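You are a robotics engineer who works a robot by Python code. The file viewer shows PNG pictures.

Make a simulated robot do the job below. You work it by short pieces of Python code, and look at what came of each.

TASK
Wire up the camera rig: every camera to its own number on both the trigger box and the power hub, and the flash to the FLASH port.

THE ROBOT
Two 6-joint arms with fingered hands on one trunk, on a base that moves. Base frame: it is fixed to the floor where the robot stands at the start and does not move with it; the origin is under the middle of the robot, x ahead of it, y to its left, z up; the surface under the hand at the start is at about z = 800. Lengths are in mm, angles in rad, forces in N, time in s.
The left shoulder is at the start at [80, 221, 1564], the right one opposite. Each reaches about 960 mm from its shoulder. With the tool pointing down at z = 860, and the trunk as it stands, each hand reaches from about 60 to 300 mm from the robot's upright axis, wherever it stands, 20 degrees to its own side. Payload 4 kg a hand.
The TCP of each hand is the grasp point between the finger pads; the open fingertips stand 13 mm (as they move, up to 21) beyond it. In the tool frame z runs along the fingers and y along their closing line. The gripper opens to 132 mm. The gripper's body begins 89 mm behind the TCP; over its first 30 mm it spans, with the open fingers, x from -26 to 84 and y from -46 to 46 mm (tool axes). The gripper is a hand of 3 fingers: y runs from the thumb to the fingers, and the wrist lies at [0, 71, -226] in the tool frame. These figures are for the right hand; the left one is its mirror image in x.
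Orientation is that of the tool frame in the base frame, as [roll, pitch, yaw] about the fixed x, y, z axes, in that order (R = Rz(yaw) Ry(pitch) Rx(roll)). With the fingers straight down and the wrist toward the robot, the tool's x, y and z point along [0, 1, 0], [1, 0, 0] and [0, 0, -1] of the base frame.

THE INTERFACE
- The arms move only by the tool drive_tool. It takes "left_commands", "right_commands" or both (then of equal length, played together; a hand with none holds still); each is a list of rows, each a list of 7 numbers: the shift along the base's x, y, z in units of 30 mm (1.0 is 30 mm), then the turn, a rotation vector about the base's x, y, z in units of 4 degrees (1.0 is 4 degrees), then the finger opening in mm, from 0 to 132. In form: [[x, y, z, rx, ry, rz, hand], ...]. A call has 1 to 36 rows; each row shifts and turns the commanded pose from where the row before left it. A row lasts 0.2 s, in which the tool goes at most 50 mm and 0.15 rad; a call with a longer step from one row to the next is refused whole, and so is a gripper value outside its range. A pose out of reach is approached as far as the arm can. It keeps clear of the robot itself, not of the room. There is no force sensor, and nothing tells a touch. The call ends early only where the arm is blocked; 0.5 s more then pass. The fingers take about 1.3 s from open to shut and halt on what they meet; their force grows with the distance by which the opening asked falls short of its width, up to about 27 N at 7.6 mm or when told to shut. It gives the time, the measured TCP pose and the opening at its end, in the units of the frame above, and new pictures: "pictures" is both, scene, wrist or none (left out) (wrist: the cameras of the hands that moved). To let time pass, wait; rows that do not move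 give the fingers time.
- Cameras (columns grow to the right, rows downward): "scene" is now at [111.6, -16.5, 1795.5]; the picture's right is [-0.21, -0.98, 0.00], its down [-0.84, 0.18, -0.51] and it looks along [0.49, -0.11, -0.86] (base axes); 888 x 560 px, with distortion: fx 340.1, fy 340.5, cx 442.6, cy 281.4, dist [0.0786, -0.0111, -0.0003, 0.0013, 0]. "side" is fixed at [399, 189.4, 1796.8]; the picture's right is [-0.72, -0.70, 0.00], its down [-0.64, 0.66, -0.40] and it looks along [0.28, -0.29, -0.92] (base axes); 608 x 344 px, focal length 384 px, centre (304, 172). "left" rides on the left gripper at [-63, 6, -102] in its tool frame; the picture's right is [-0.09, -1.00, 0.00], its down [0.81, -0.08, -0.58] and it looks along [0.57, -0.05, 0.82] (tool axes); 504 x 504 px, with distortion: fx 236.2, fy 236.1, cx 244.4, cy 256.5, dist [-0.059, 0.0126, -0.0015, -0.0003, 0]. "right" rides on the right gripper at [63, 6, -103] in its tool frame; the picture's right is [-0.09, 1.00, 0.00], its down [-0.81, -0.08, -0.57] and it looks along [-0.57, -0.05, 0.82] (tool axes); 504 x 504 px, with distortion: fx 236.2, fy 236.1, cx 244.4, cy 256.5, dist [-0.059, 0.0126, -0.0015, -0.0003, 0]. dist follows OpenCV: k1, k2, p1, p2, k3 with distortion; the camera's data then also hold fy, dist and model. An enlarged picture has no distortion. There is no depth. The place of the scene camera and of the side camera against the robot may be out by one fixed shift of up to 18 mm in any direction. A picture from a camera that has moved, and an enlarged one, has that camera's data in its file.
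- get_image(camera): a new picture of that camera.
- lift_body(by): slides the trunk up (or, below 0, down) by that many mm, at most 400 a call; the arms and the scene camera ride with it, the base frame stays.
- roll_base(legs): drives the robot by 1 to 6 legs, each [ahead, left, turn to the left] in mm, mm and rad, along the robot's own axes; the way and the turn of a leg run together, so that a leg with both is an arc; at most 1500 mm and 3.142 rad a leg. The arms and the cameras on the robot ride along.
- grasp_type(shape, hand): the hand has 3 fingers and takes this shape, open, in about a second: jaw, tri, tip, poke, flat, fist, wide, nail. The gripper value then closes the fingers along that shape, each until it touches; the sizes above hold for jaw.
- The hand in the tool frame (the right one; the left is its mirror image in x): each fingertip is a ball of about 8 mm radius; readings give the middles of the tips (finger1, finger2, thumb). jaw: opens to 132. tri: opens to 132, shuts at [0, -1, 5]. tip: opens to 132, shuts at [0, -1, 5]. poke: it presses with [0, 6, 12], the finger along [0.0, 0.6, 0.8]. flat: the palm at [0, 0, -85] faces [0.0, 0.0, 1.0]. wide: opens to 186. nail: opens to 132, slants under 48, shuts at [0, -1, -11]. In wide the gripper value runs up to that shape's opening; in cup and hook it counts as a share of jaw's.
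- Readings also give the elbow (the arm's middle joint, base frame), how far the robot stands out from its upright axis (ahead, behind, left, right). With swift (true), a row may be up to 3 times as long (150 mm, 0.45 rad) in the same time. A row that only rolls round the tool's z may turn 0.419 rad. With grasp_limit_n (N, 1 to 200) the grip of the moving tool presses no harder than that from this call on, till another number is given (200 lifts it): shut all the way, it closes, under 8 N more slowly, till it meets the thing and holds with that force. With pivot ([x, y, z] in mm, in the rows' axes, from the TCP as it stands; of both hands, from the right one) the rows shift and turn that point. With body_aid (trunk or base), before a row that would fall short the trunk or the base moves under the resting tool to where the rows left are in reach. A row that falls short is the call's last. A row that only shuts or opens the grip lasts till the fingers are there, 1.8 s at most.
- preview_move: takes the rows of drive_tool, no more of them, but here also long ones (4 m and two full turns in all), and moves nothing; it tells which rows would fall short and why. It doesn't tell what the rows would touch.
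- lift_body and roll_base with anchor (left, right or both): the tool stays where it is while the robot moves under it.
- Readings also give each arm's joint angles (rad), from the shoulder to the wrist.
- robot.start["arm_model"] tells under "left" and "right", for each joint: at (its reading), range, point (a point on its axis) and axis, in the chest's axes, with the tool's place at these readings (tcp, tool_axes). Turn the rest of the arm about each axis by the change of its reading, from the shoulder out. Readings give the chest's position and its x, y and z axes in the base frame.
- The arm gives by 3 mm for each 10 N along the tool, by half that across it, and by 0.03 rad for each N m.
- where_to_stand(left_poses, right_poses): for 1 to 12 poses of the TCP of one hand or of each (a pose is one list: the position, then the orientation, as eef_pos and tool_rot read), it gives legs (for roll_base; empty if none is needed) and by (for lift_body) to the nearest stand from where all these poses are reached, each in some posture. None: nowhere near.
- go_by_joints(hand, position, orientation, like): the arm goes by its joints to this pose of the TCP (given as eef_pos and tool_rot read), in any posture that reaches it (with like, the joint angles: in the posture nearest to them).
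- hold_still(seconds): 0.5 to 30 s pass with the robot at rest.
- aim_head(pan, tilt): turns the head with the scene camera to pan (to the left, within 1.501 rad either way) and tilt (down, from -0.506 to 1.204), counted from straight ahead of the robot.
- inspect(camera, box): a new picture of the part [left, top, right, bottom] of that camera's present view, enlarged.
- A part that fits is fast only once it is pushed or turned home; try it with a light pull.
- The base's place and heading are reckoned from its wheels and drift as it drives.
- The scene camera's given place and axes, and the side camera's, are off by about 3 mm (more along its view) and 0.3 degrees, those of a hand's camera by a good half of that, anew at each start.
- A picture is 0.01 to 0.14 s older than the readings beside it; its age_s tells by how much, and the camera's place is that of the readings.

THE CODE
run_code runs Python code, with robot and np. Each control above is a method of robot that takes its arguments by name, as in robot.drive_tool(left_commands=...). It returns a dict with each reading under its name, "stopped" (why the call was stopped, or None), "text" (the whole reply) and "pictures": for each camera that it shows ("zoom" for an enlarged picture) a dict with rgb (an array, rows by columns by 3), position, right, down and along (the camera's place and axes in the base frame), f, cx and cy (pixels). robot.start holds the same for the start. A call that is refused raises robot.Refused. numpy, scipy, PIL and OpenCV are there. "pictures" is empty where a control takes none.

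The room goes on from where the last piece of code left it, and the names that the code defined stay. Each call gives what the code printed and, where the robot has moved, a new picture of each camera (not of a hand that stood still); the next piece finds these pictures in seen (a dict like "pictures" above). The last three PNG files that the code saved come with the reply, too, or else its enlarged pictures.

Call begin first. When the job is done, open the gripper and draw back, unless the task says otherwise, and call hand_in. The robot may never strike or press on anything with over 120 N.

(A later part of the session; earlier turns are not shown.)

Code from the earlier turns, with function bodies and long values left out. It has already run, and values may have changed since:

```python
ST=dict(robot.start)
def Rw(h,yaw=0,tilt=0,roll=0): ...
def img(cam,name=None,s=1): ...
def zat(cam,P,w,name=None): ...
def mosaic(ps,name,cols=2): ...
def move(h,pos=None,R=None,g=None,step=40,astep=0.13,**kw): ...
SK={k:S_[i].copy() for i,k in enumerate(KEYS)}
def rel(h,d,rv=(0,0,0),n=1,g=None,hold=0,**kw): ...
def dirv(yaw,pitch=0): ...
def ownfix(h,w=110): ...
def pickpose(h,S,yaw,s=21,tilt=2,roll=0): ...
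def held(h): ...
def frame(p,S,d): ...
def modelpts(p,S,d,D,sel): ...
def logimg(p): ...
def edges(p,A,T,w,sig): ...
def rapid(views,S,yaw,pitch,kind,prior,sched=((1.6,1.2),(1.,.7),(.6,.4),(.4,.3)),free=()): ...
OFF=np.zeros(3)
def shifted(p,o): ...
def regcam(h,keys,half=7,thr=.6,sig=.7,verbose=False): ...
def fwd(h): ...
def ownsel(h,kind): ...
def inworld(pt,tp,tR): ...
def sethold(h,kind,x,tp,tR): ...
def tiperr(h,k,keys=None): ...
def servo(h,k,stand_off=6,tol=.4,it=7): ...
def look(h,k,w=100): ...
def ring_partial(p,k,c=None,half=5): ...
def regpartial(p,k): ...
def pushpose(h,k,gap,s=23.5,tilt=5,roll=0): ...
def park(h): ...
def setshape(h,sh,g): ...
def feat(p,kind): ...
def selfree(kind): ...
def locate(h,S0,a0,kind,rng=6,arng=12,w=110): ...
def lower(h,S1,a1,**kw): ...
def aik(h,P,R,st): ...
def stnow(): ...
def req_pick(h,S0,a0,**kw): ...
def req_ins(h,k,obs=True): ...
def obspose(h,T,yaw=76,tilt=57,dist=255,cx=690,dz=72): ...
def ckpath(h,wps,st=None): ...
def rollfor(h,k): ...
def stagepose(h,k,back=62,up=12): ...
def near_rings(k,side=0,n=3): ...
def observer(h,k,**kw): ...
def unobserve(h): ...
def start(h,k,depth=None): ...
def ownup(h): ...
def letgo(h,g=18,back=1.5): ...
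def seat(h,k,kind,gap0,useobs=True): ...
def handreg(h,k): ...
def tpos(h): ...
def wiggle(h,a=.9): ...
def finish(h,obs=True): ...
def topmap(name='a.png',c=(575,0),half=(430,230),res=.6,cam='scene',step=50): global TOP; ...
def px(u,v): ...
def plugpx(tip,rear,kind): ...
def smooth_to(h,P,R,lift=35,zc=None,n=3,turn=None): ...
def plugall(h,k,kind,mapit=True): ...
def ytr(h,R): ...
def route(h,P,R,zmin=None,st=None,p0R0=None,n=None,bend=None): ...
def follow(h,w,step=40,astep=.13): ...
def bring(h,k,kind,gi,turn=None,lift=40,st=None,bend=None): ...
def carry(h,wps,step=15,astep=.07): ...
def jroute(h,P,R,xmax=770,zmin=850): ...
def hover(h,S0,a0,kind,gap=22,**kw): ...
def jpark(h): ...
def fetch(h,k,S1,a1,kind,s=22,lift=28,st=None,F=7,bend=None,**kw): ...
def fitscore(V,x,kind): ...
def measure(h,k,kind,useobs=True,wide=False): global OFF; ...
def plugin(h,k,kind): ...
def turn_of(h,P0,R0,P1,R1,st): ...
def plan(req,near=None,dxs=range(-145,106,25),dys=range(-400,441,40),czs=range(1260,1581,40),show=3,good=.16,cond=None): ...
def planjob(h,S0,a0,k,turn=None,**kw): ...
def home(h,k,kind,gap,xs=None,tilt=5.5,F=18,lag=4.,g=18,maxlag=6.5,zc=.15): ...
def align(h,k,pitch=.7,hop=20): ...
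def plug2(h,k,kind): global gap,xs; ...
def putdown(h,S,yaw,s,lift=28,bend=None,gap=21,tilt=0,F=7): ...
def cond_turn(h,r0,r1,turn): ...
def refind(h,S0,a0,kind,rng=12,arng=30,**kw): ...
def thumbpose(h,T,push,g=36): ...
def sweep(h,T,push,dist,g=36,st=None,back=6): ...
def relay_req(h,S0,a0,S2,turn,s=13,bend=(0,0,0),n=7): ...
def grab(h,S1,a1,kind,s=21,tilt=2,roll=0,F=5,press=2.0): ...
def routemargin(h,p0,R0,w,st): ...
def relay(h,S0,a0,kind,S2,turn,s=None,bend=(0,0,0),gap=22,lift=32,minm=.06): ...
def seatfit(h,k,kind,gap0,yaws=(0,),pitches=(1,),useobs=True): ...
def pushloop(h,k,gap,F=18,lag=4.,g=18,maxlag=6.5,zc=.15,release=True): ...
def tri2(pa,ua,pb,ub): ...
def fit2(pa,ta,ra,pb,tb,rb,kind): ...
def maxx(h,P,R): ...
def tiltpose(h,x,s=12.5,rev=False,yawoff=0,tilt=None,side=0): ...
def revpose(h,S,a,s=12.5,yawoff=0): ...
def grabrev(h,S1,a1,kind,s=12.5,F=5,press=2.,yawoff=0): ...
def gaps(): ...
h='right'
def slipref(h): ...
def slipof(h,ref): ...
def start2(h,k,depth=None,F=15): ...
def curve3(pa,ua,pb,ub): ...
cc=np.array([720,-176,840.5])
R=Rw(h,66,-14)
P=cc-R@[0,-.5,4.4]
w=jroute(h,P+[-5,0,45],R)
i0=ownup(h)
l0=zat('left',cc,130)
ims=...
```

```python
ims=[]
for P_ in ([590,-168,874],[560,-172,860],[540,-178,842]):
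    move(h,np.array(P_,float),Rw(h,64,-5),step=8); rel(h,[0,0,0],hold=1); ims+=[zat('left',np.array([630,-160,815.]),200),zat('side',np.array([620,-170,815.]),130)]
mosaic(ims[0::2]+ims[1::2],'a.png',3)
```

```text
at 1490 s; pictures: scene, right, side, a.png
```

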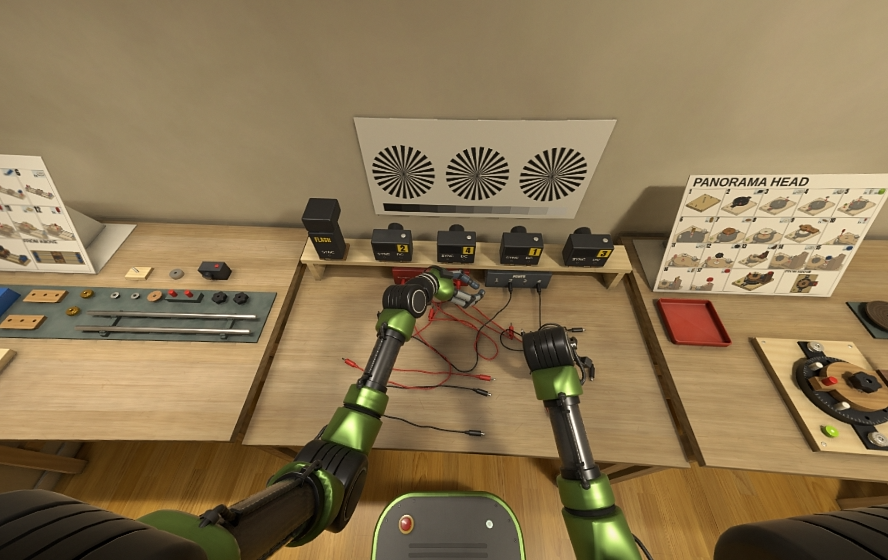

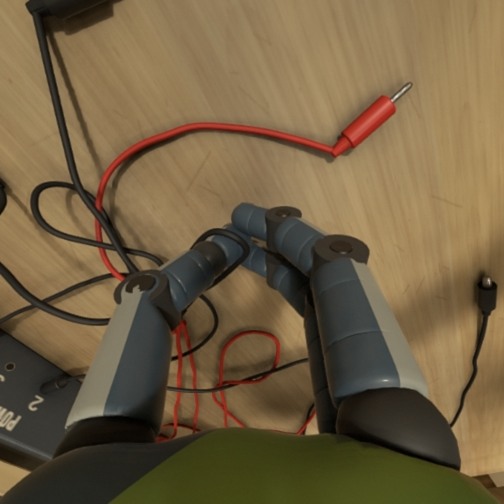

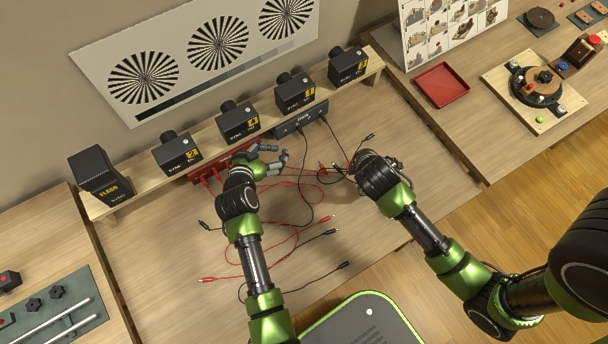

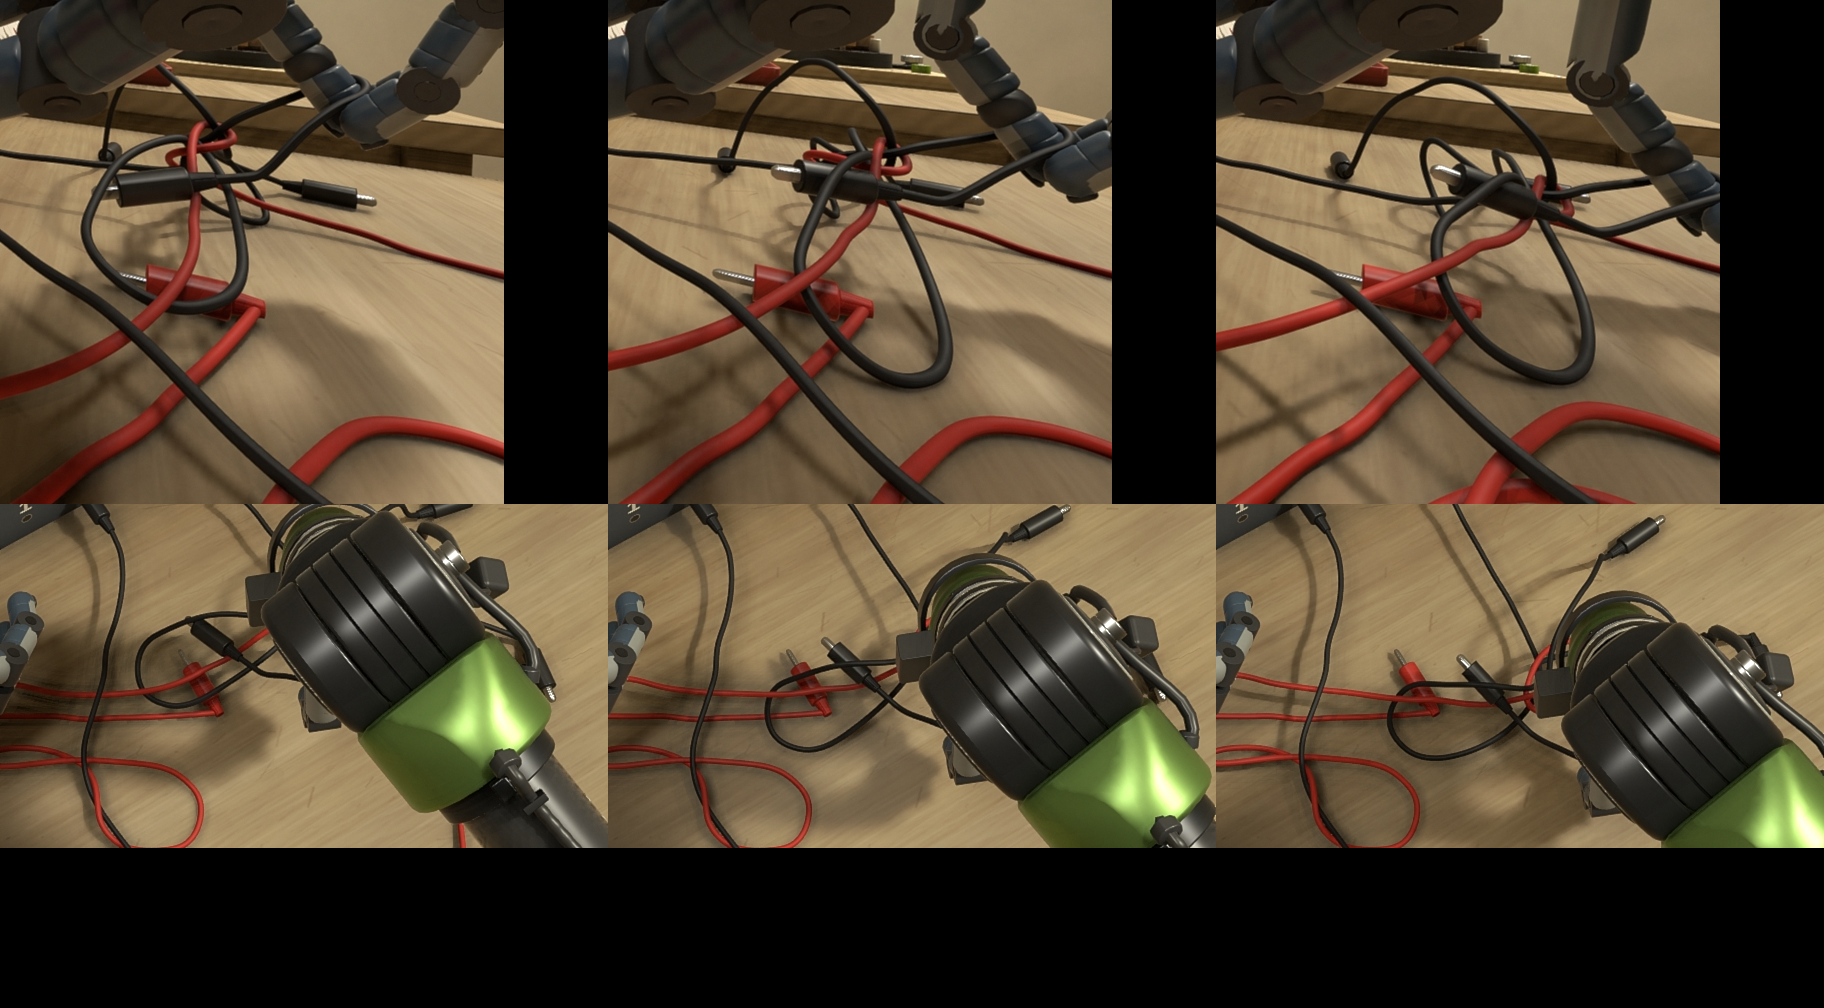

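```python
ims=[]
for P_ in ([522,-172,834],[505,-166,830]):
    move(h,np.array(P_,float),Rw(h,64,-3),step=5); rel(h,[0,0,0],hold=1); ims+=[zat('left',np.array([600,-160,815.]),170),zat('side',np.array([620,-170,815.]),130)]
mosaic(ims[0::2]+[zat('left',SK['p4']-OFF,84)]+ims[1::2],'a.png',3)
```

```text
at 1494 s; pictures: scene, right, side, a.png
```

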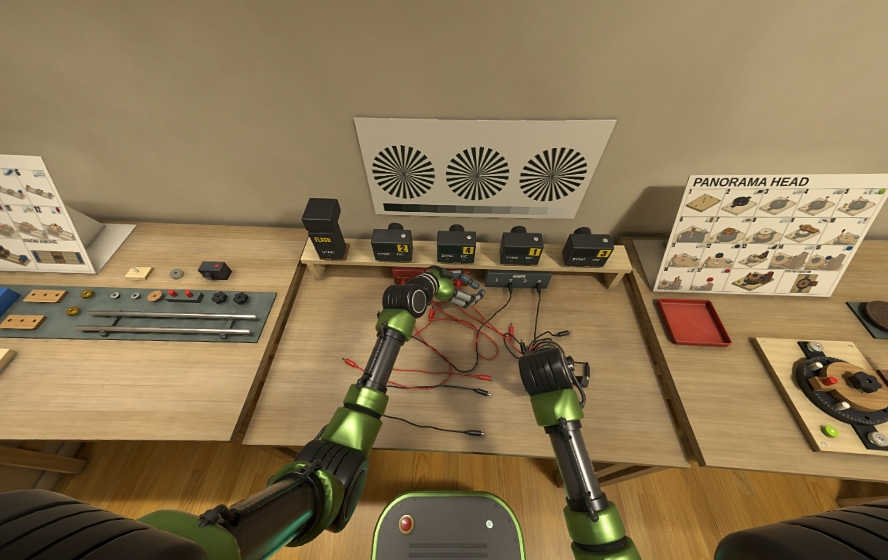

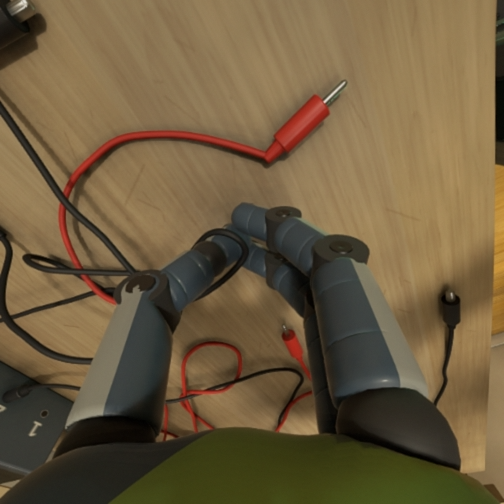

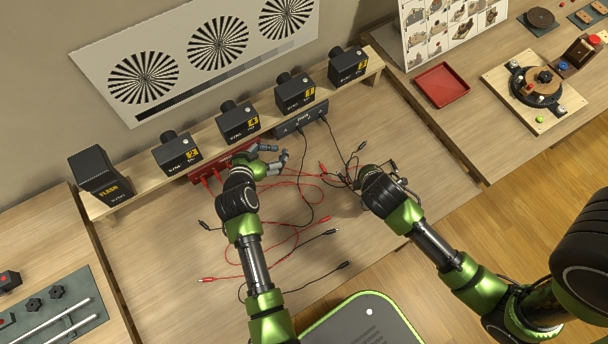

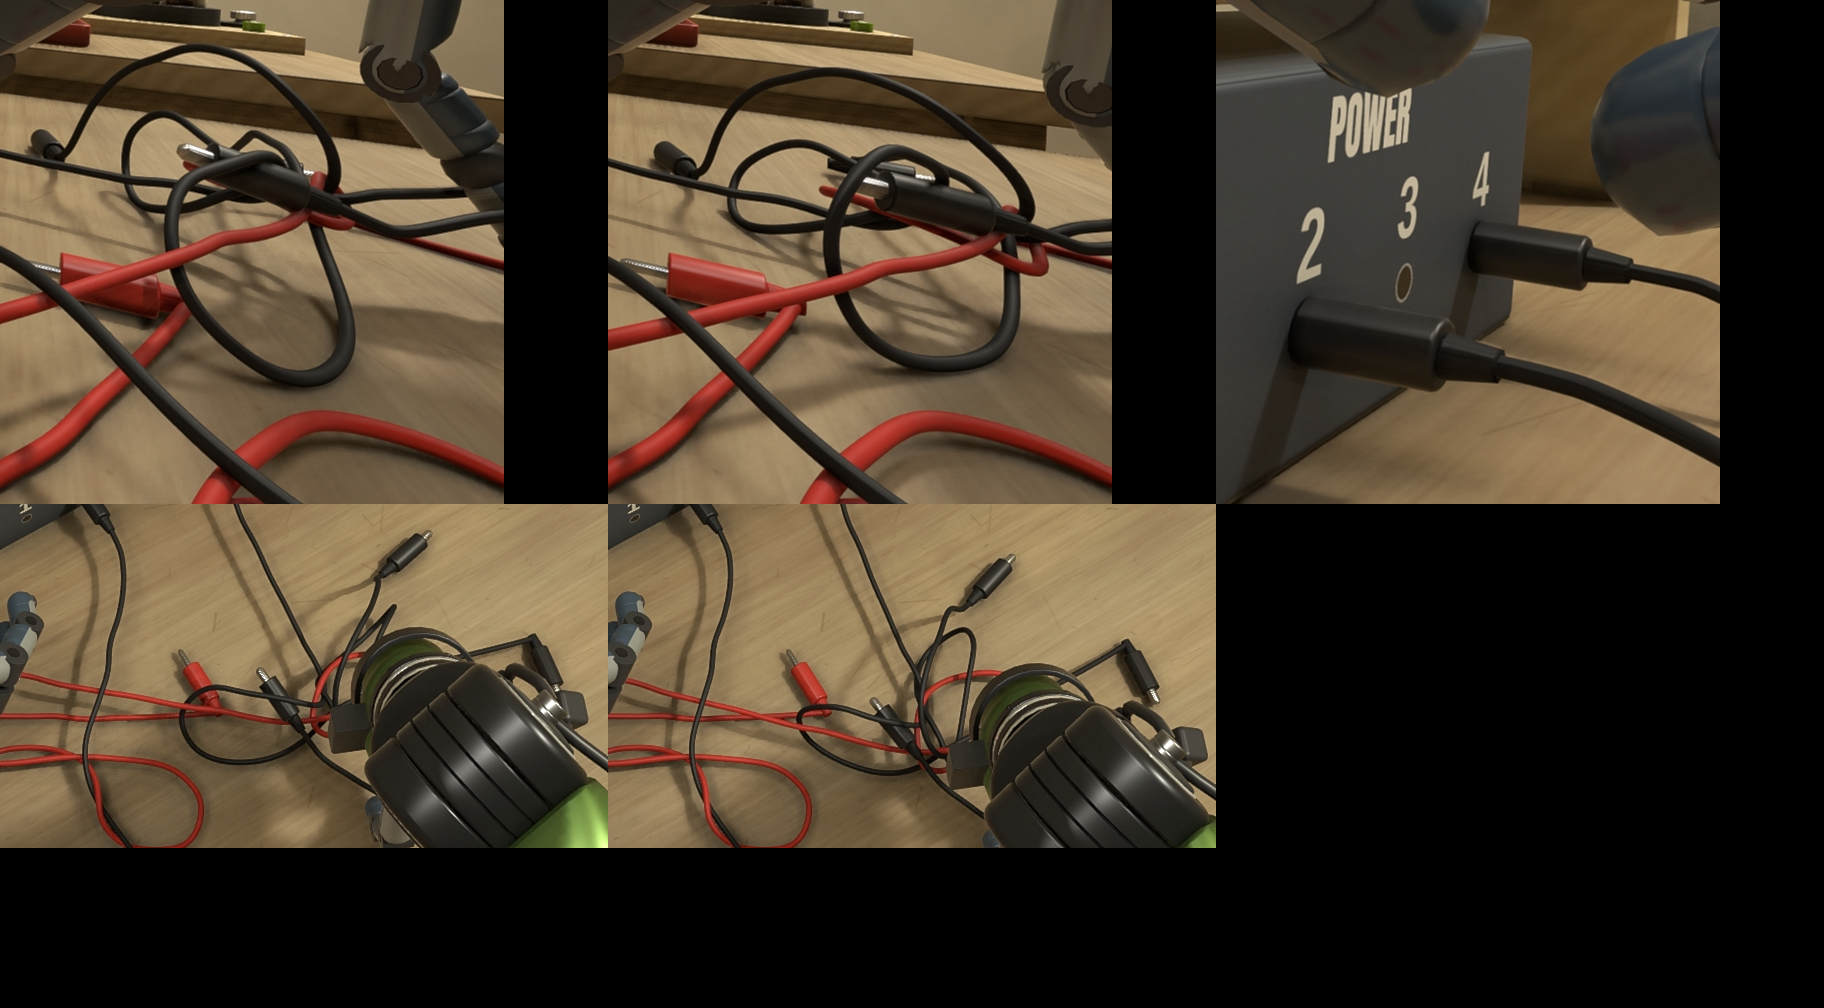

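```python
ims=[]
for P_ in ([492,-180,832],[478,-194,832],[465,-208,832]):
    move(h,np.array(P_,float),Rw(h,60,-3),step=5); rel(h,[0,0,0],hold=1); ims+=[zat('left',np.array([565,-175,815.]),130),zat('side',np.array([580,-180,815.]),110)]
mosaic(ims[0::2]+ims[1::2],'a.png',3)
```

```text
at 1504 s; pictures: scene, right, side, a.png
```

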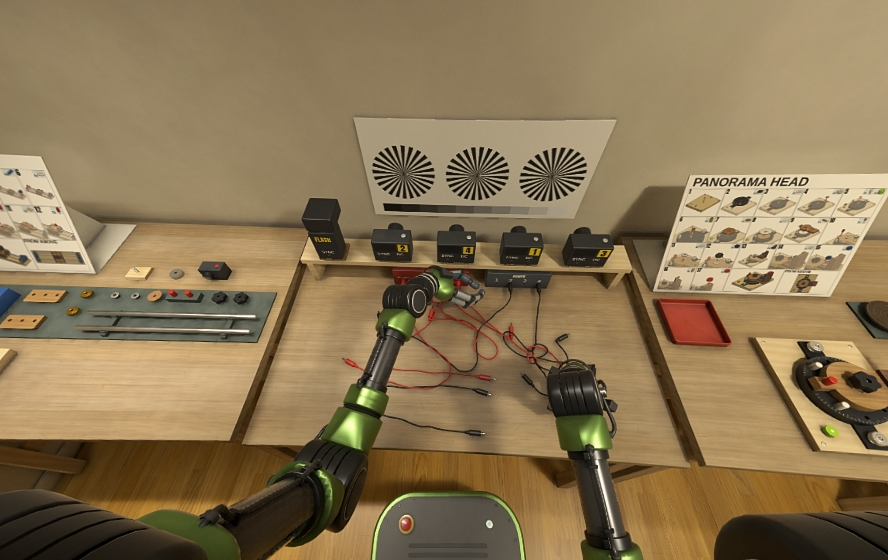

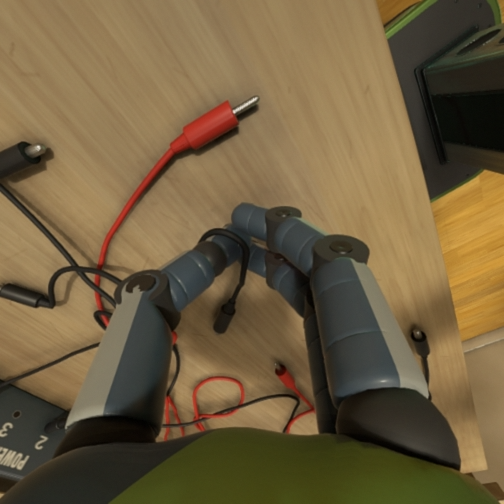

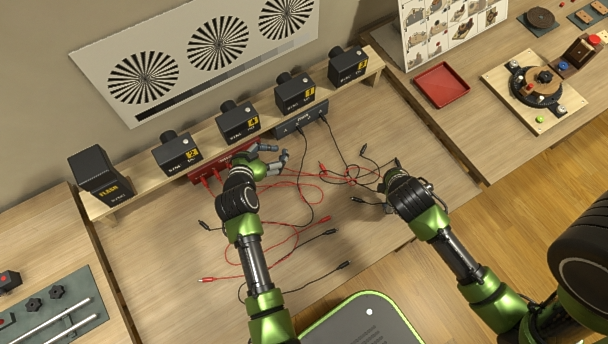

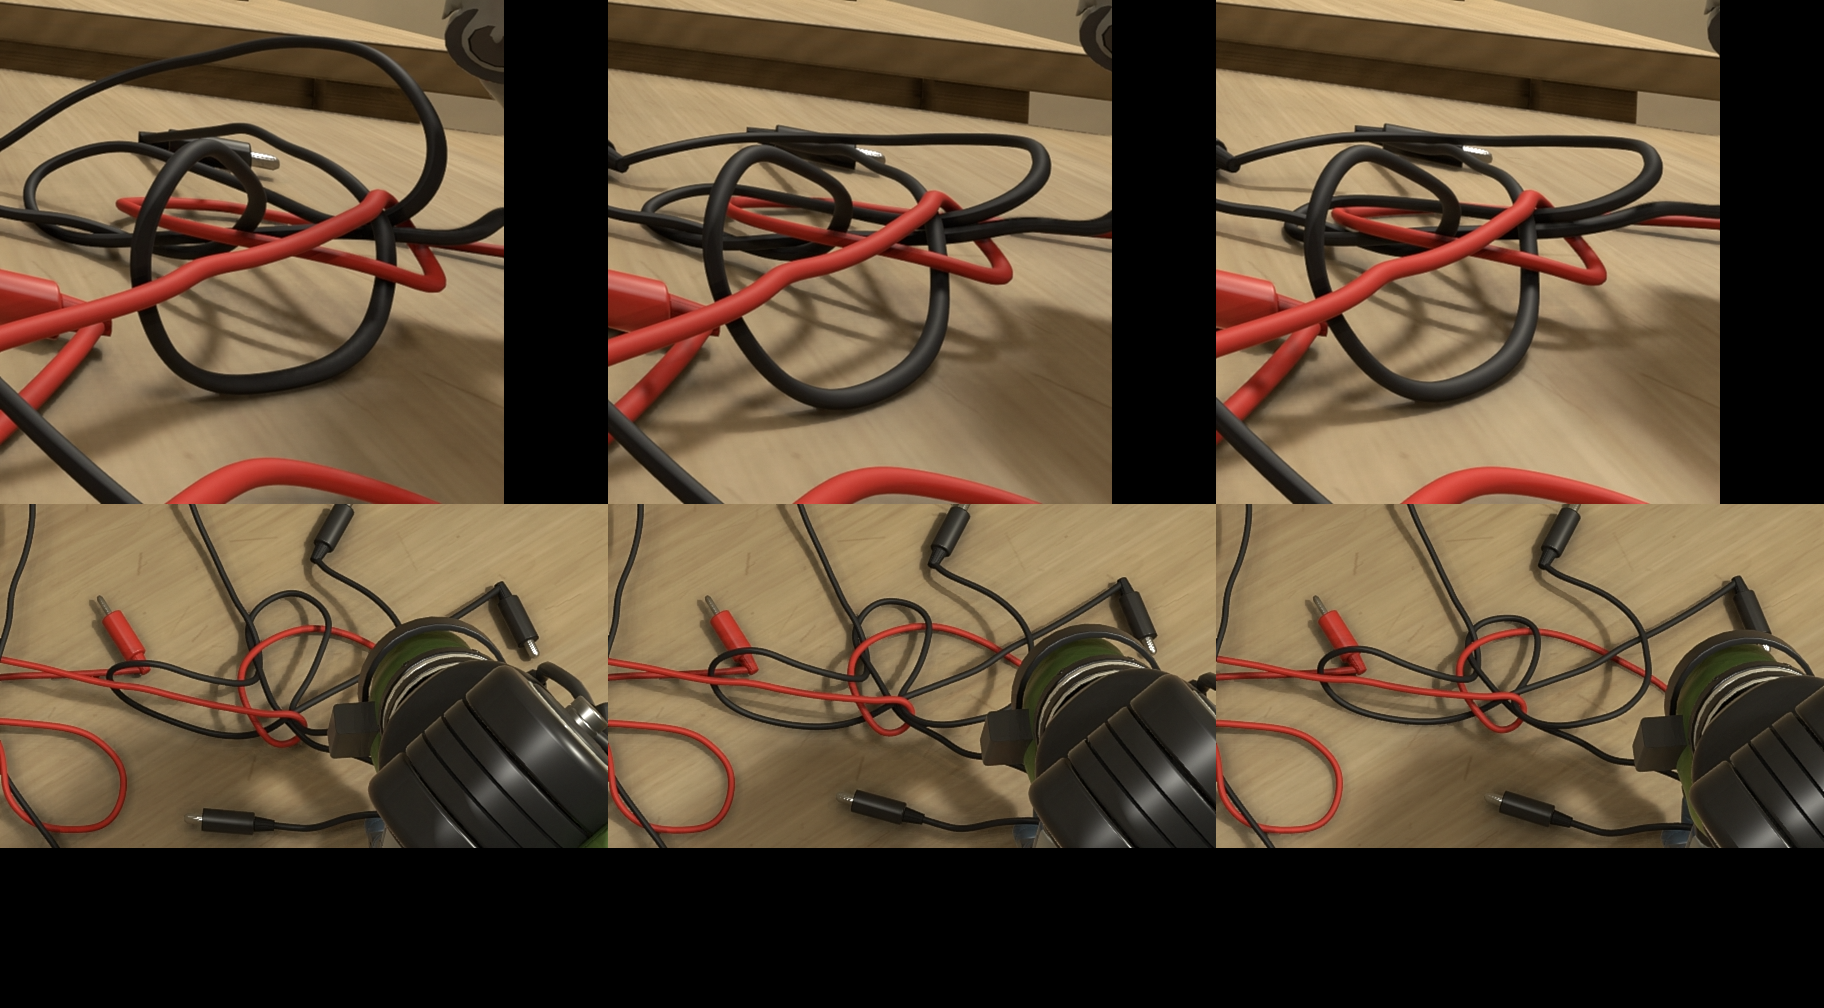

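```python
move(h,np.array([470,-205,818.]),Rw(h,60,-3),step=6); rel(h,[0,0,0],g=36,hold=2); i0=ownup(h); rel(h,12*dirv(-30),n=3,hold=1); i1=ownup(h); rel(h,[0,0,22],n=3,hold=2); i2=img(h); mosaic([i0,i1,i2],'a.png',3)
```

```text
at 1510 s; pictures: scene, right, side, a.png
```

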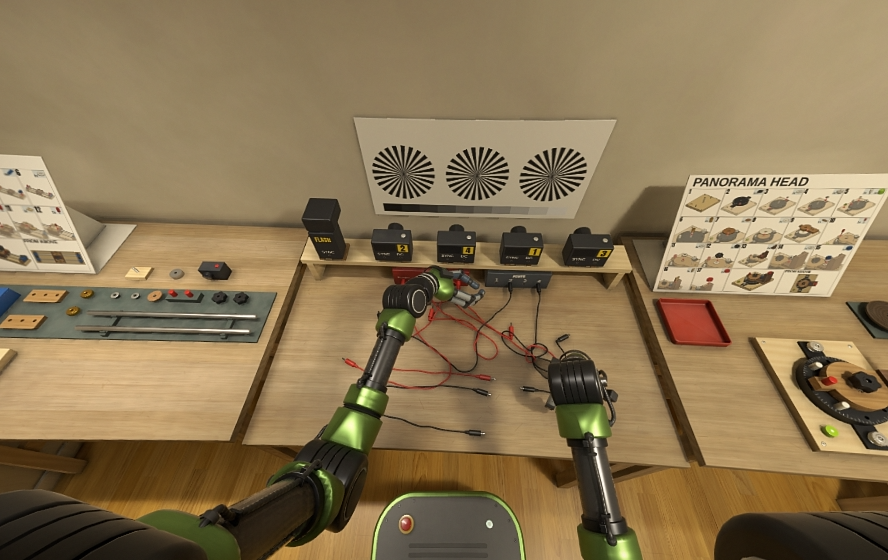

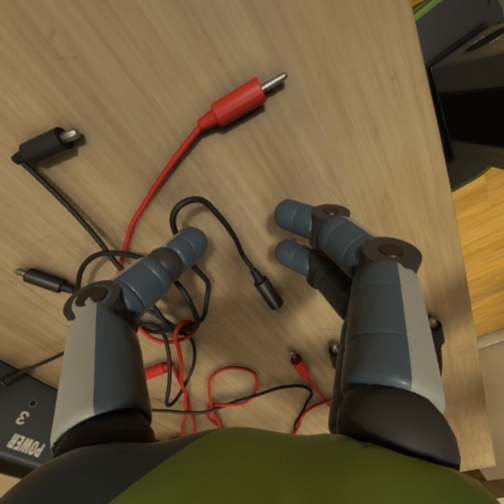

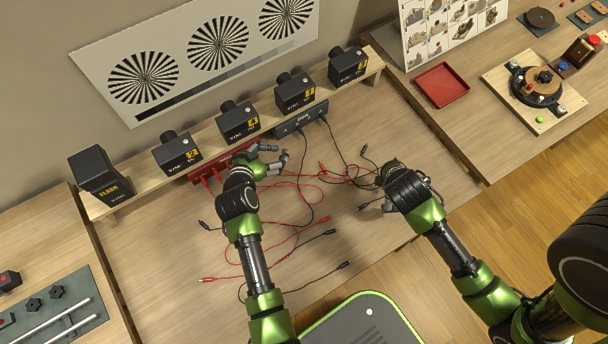

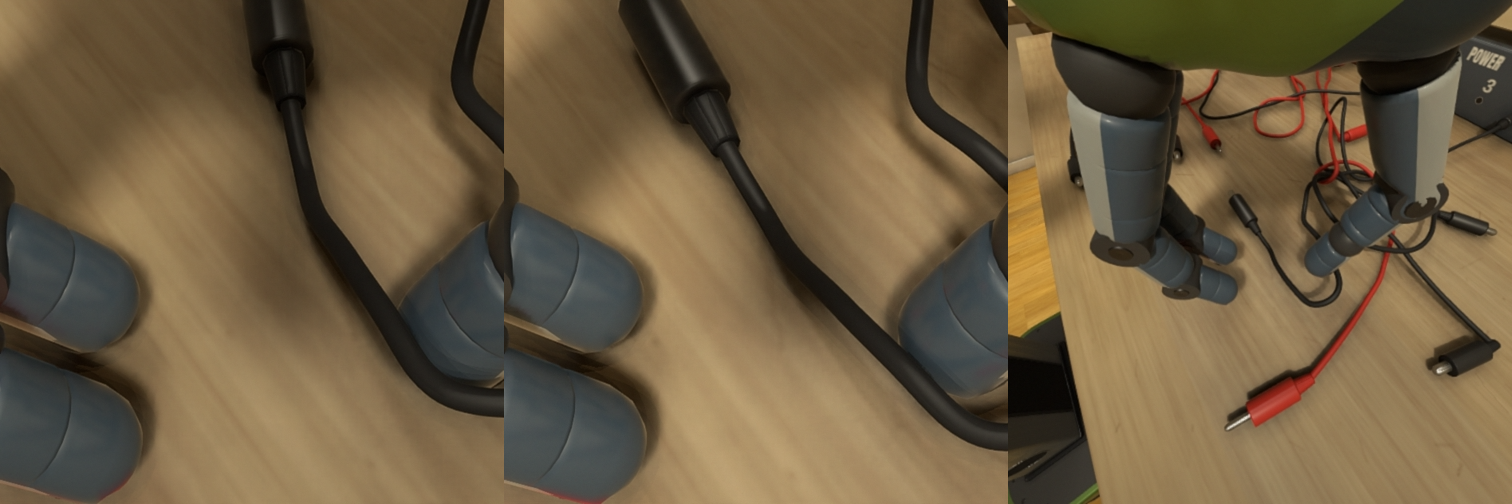

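```python
rel(h,[30,0,60],n=4); jpark('right'); unobserve('right'); topmap('c.png',c=(590,-170),half=(230,230),res=.28)
```

```text
at 1518 s; pictures: scene, right, left, side, c.png
```

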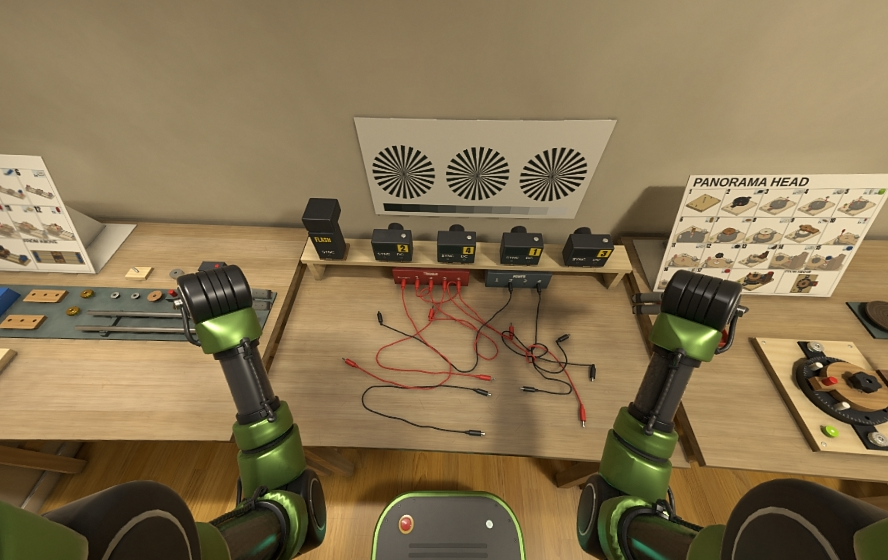

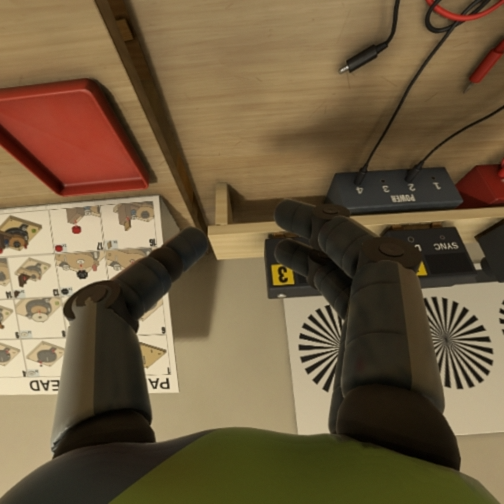

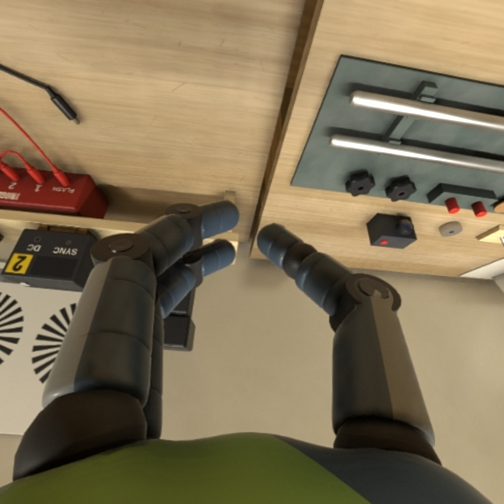

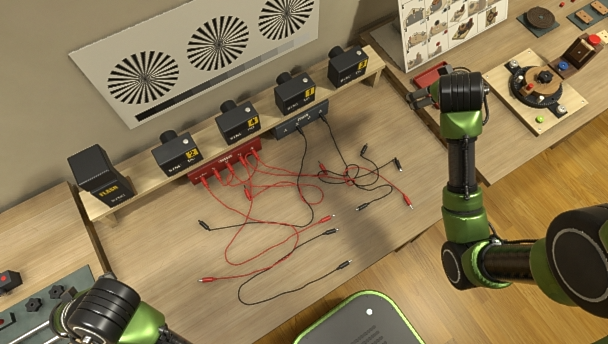

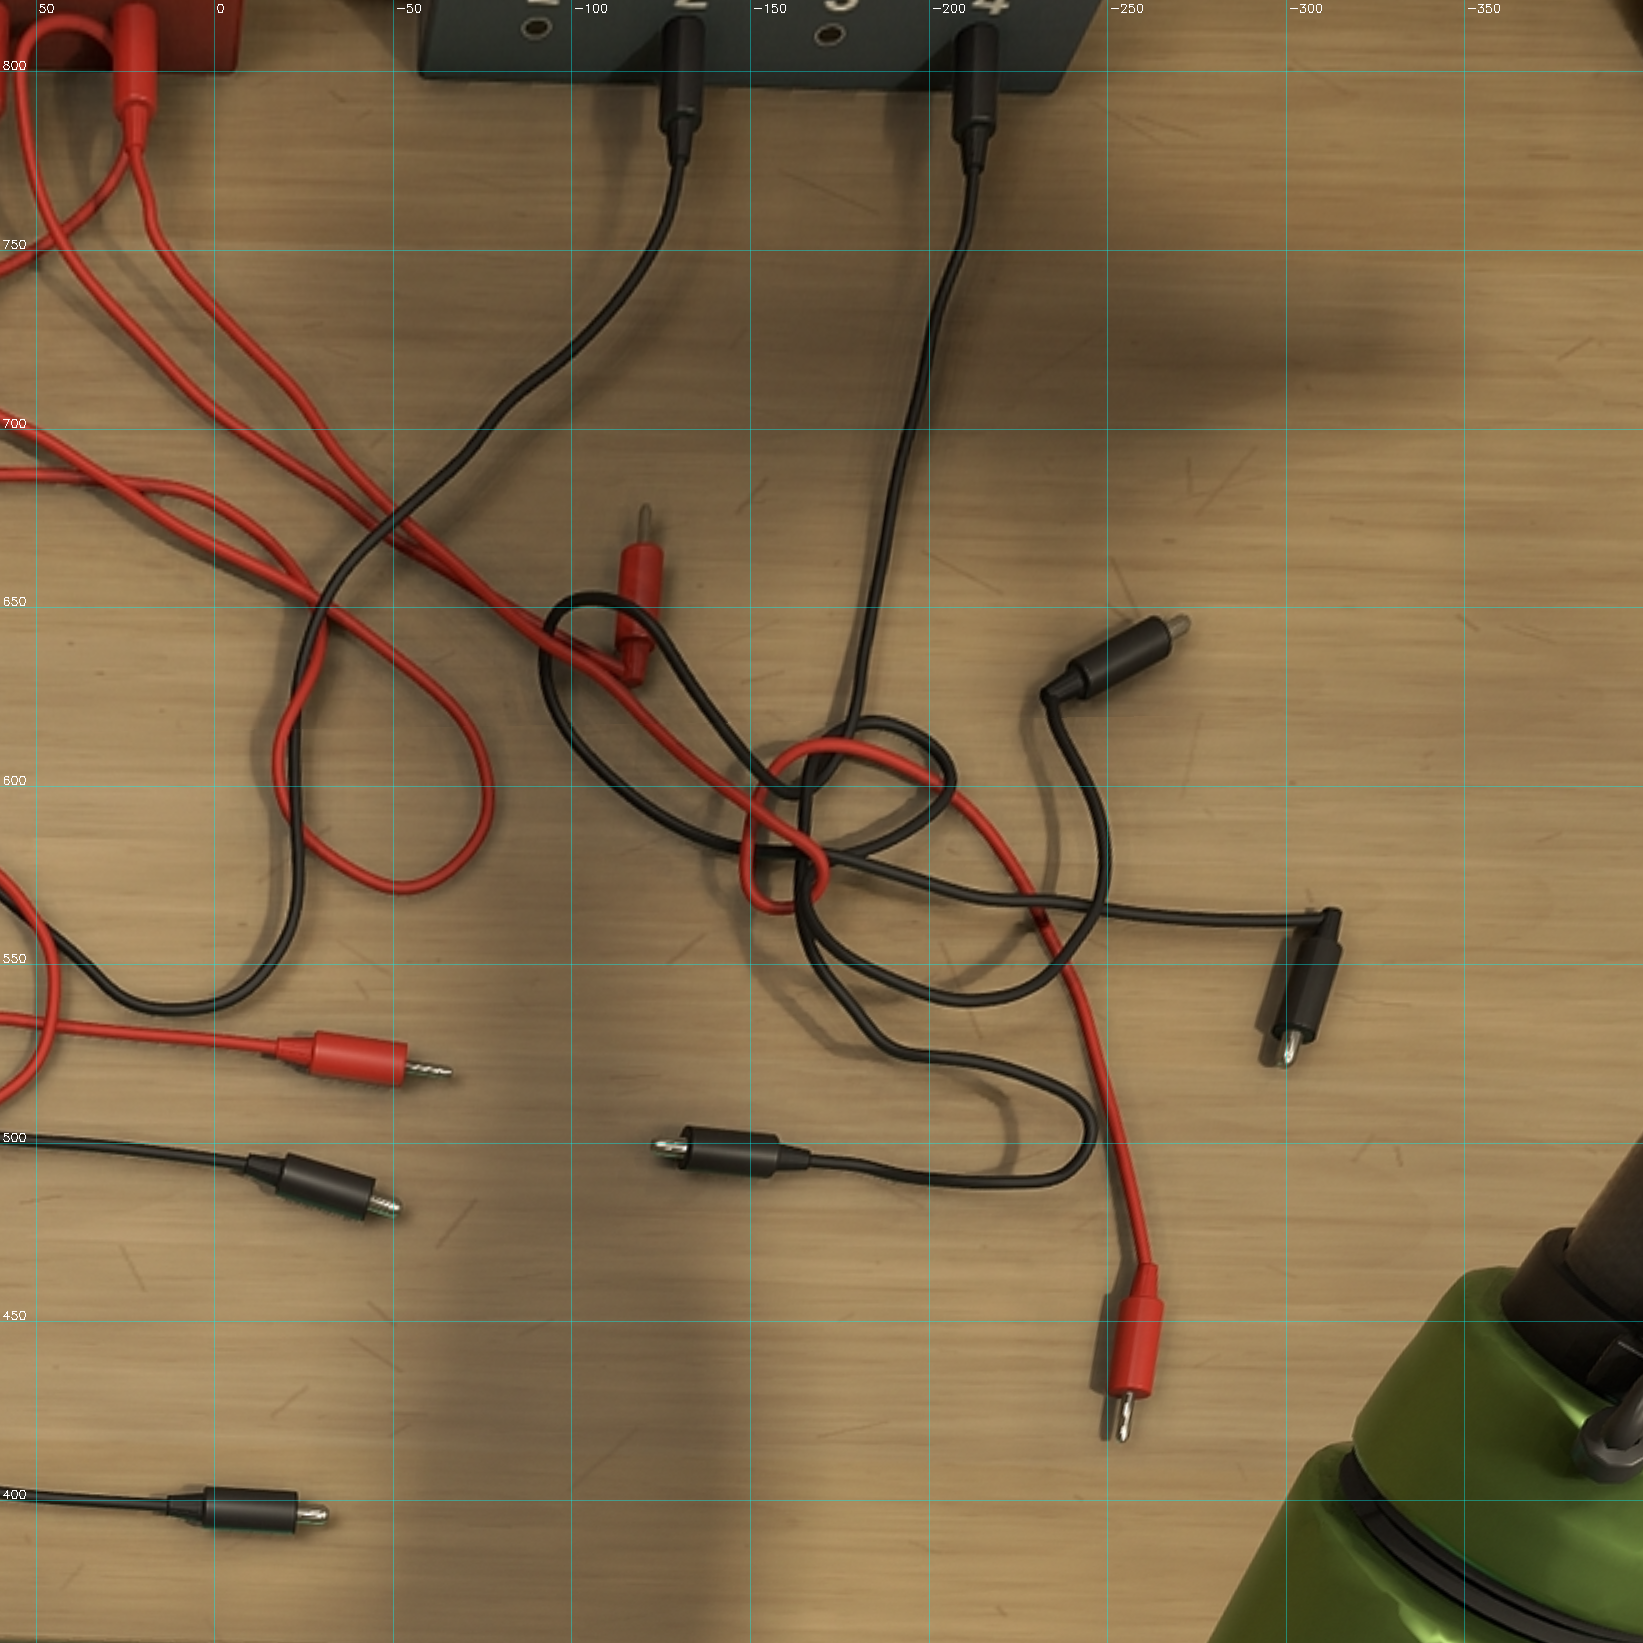

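```python
import time
topmap('a.png',c=(600,0),half=(440,260),res=.55)
topmap('c.png',c=(590,-170),half=(230,230),res=.28)
img('scene','b.png',2)
```

```text
at 1518 s; pictures: a.png, c.png, b.png
```

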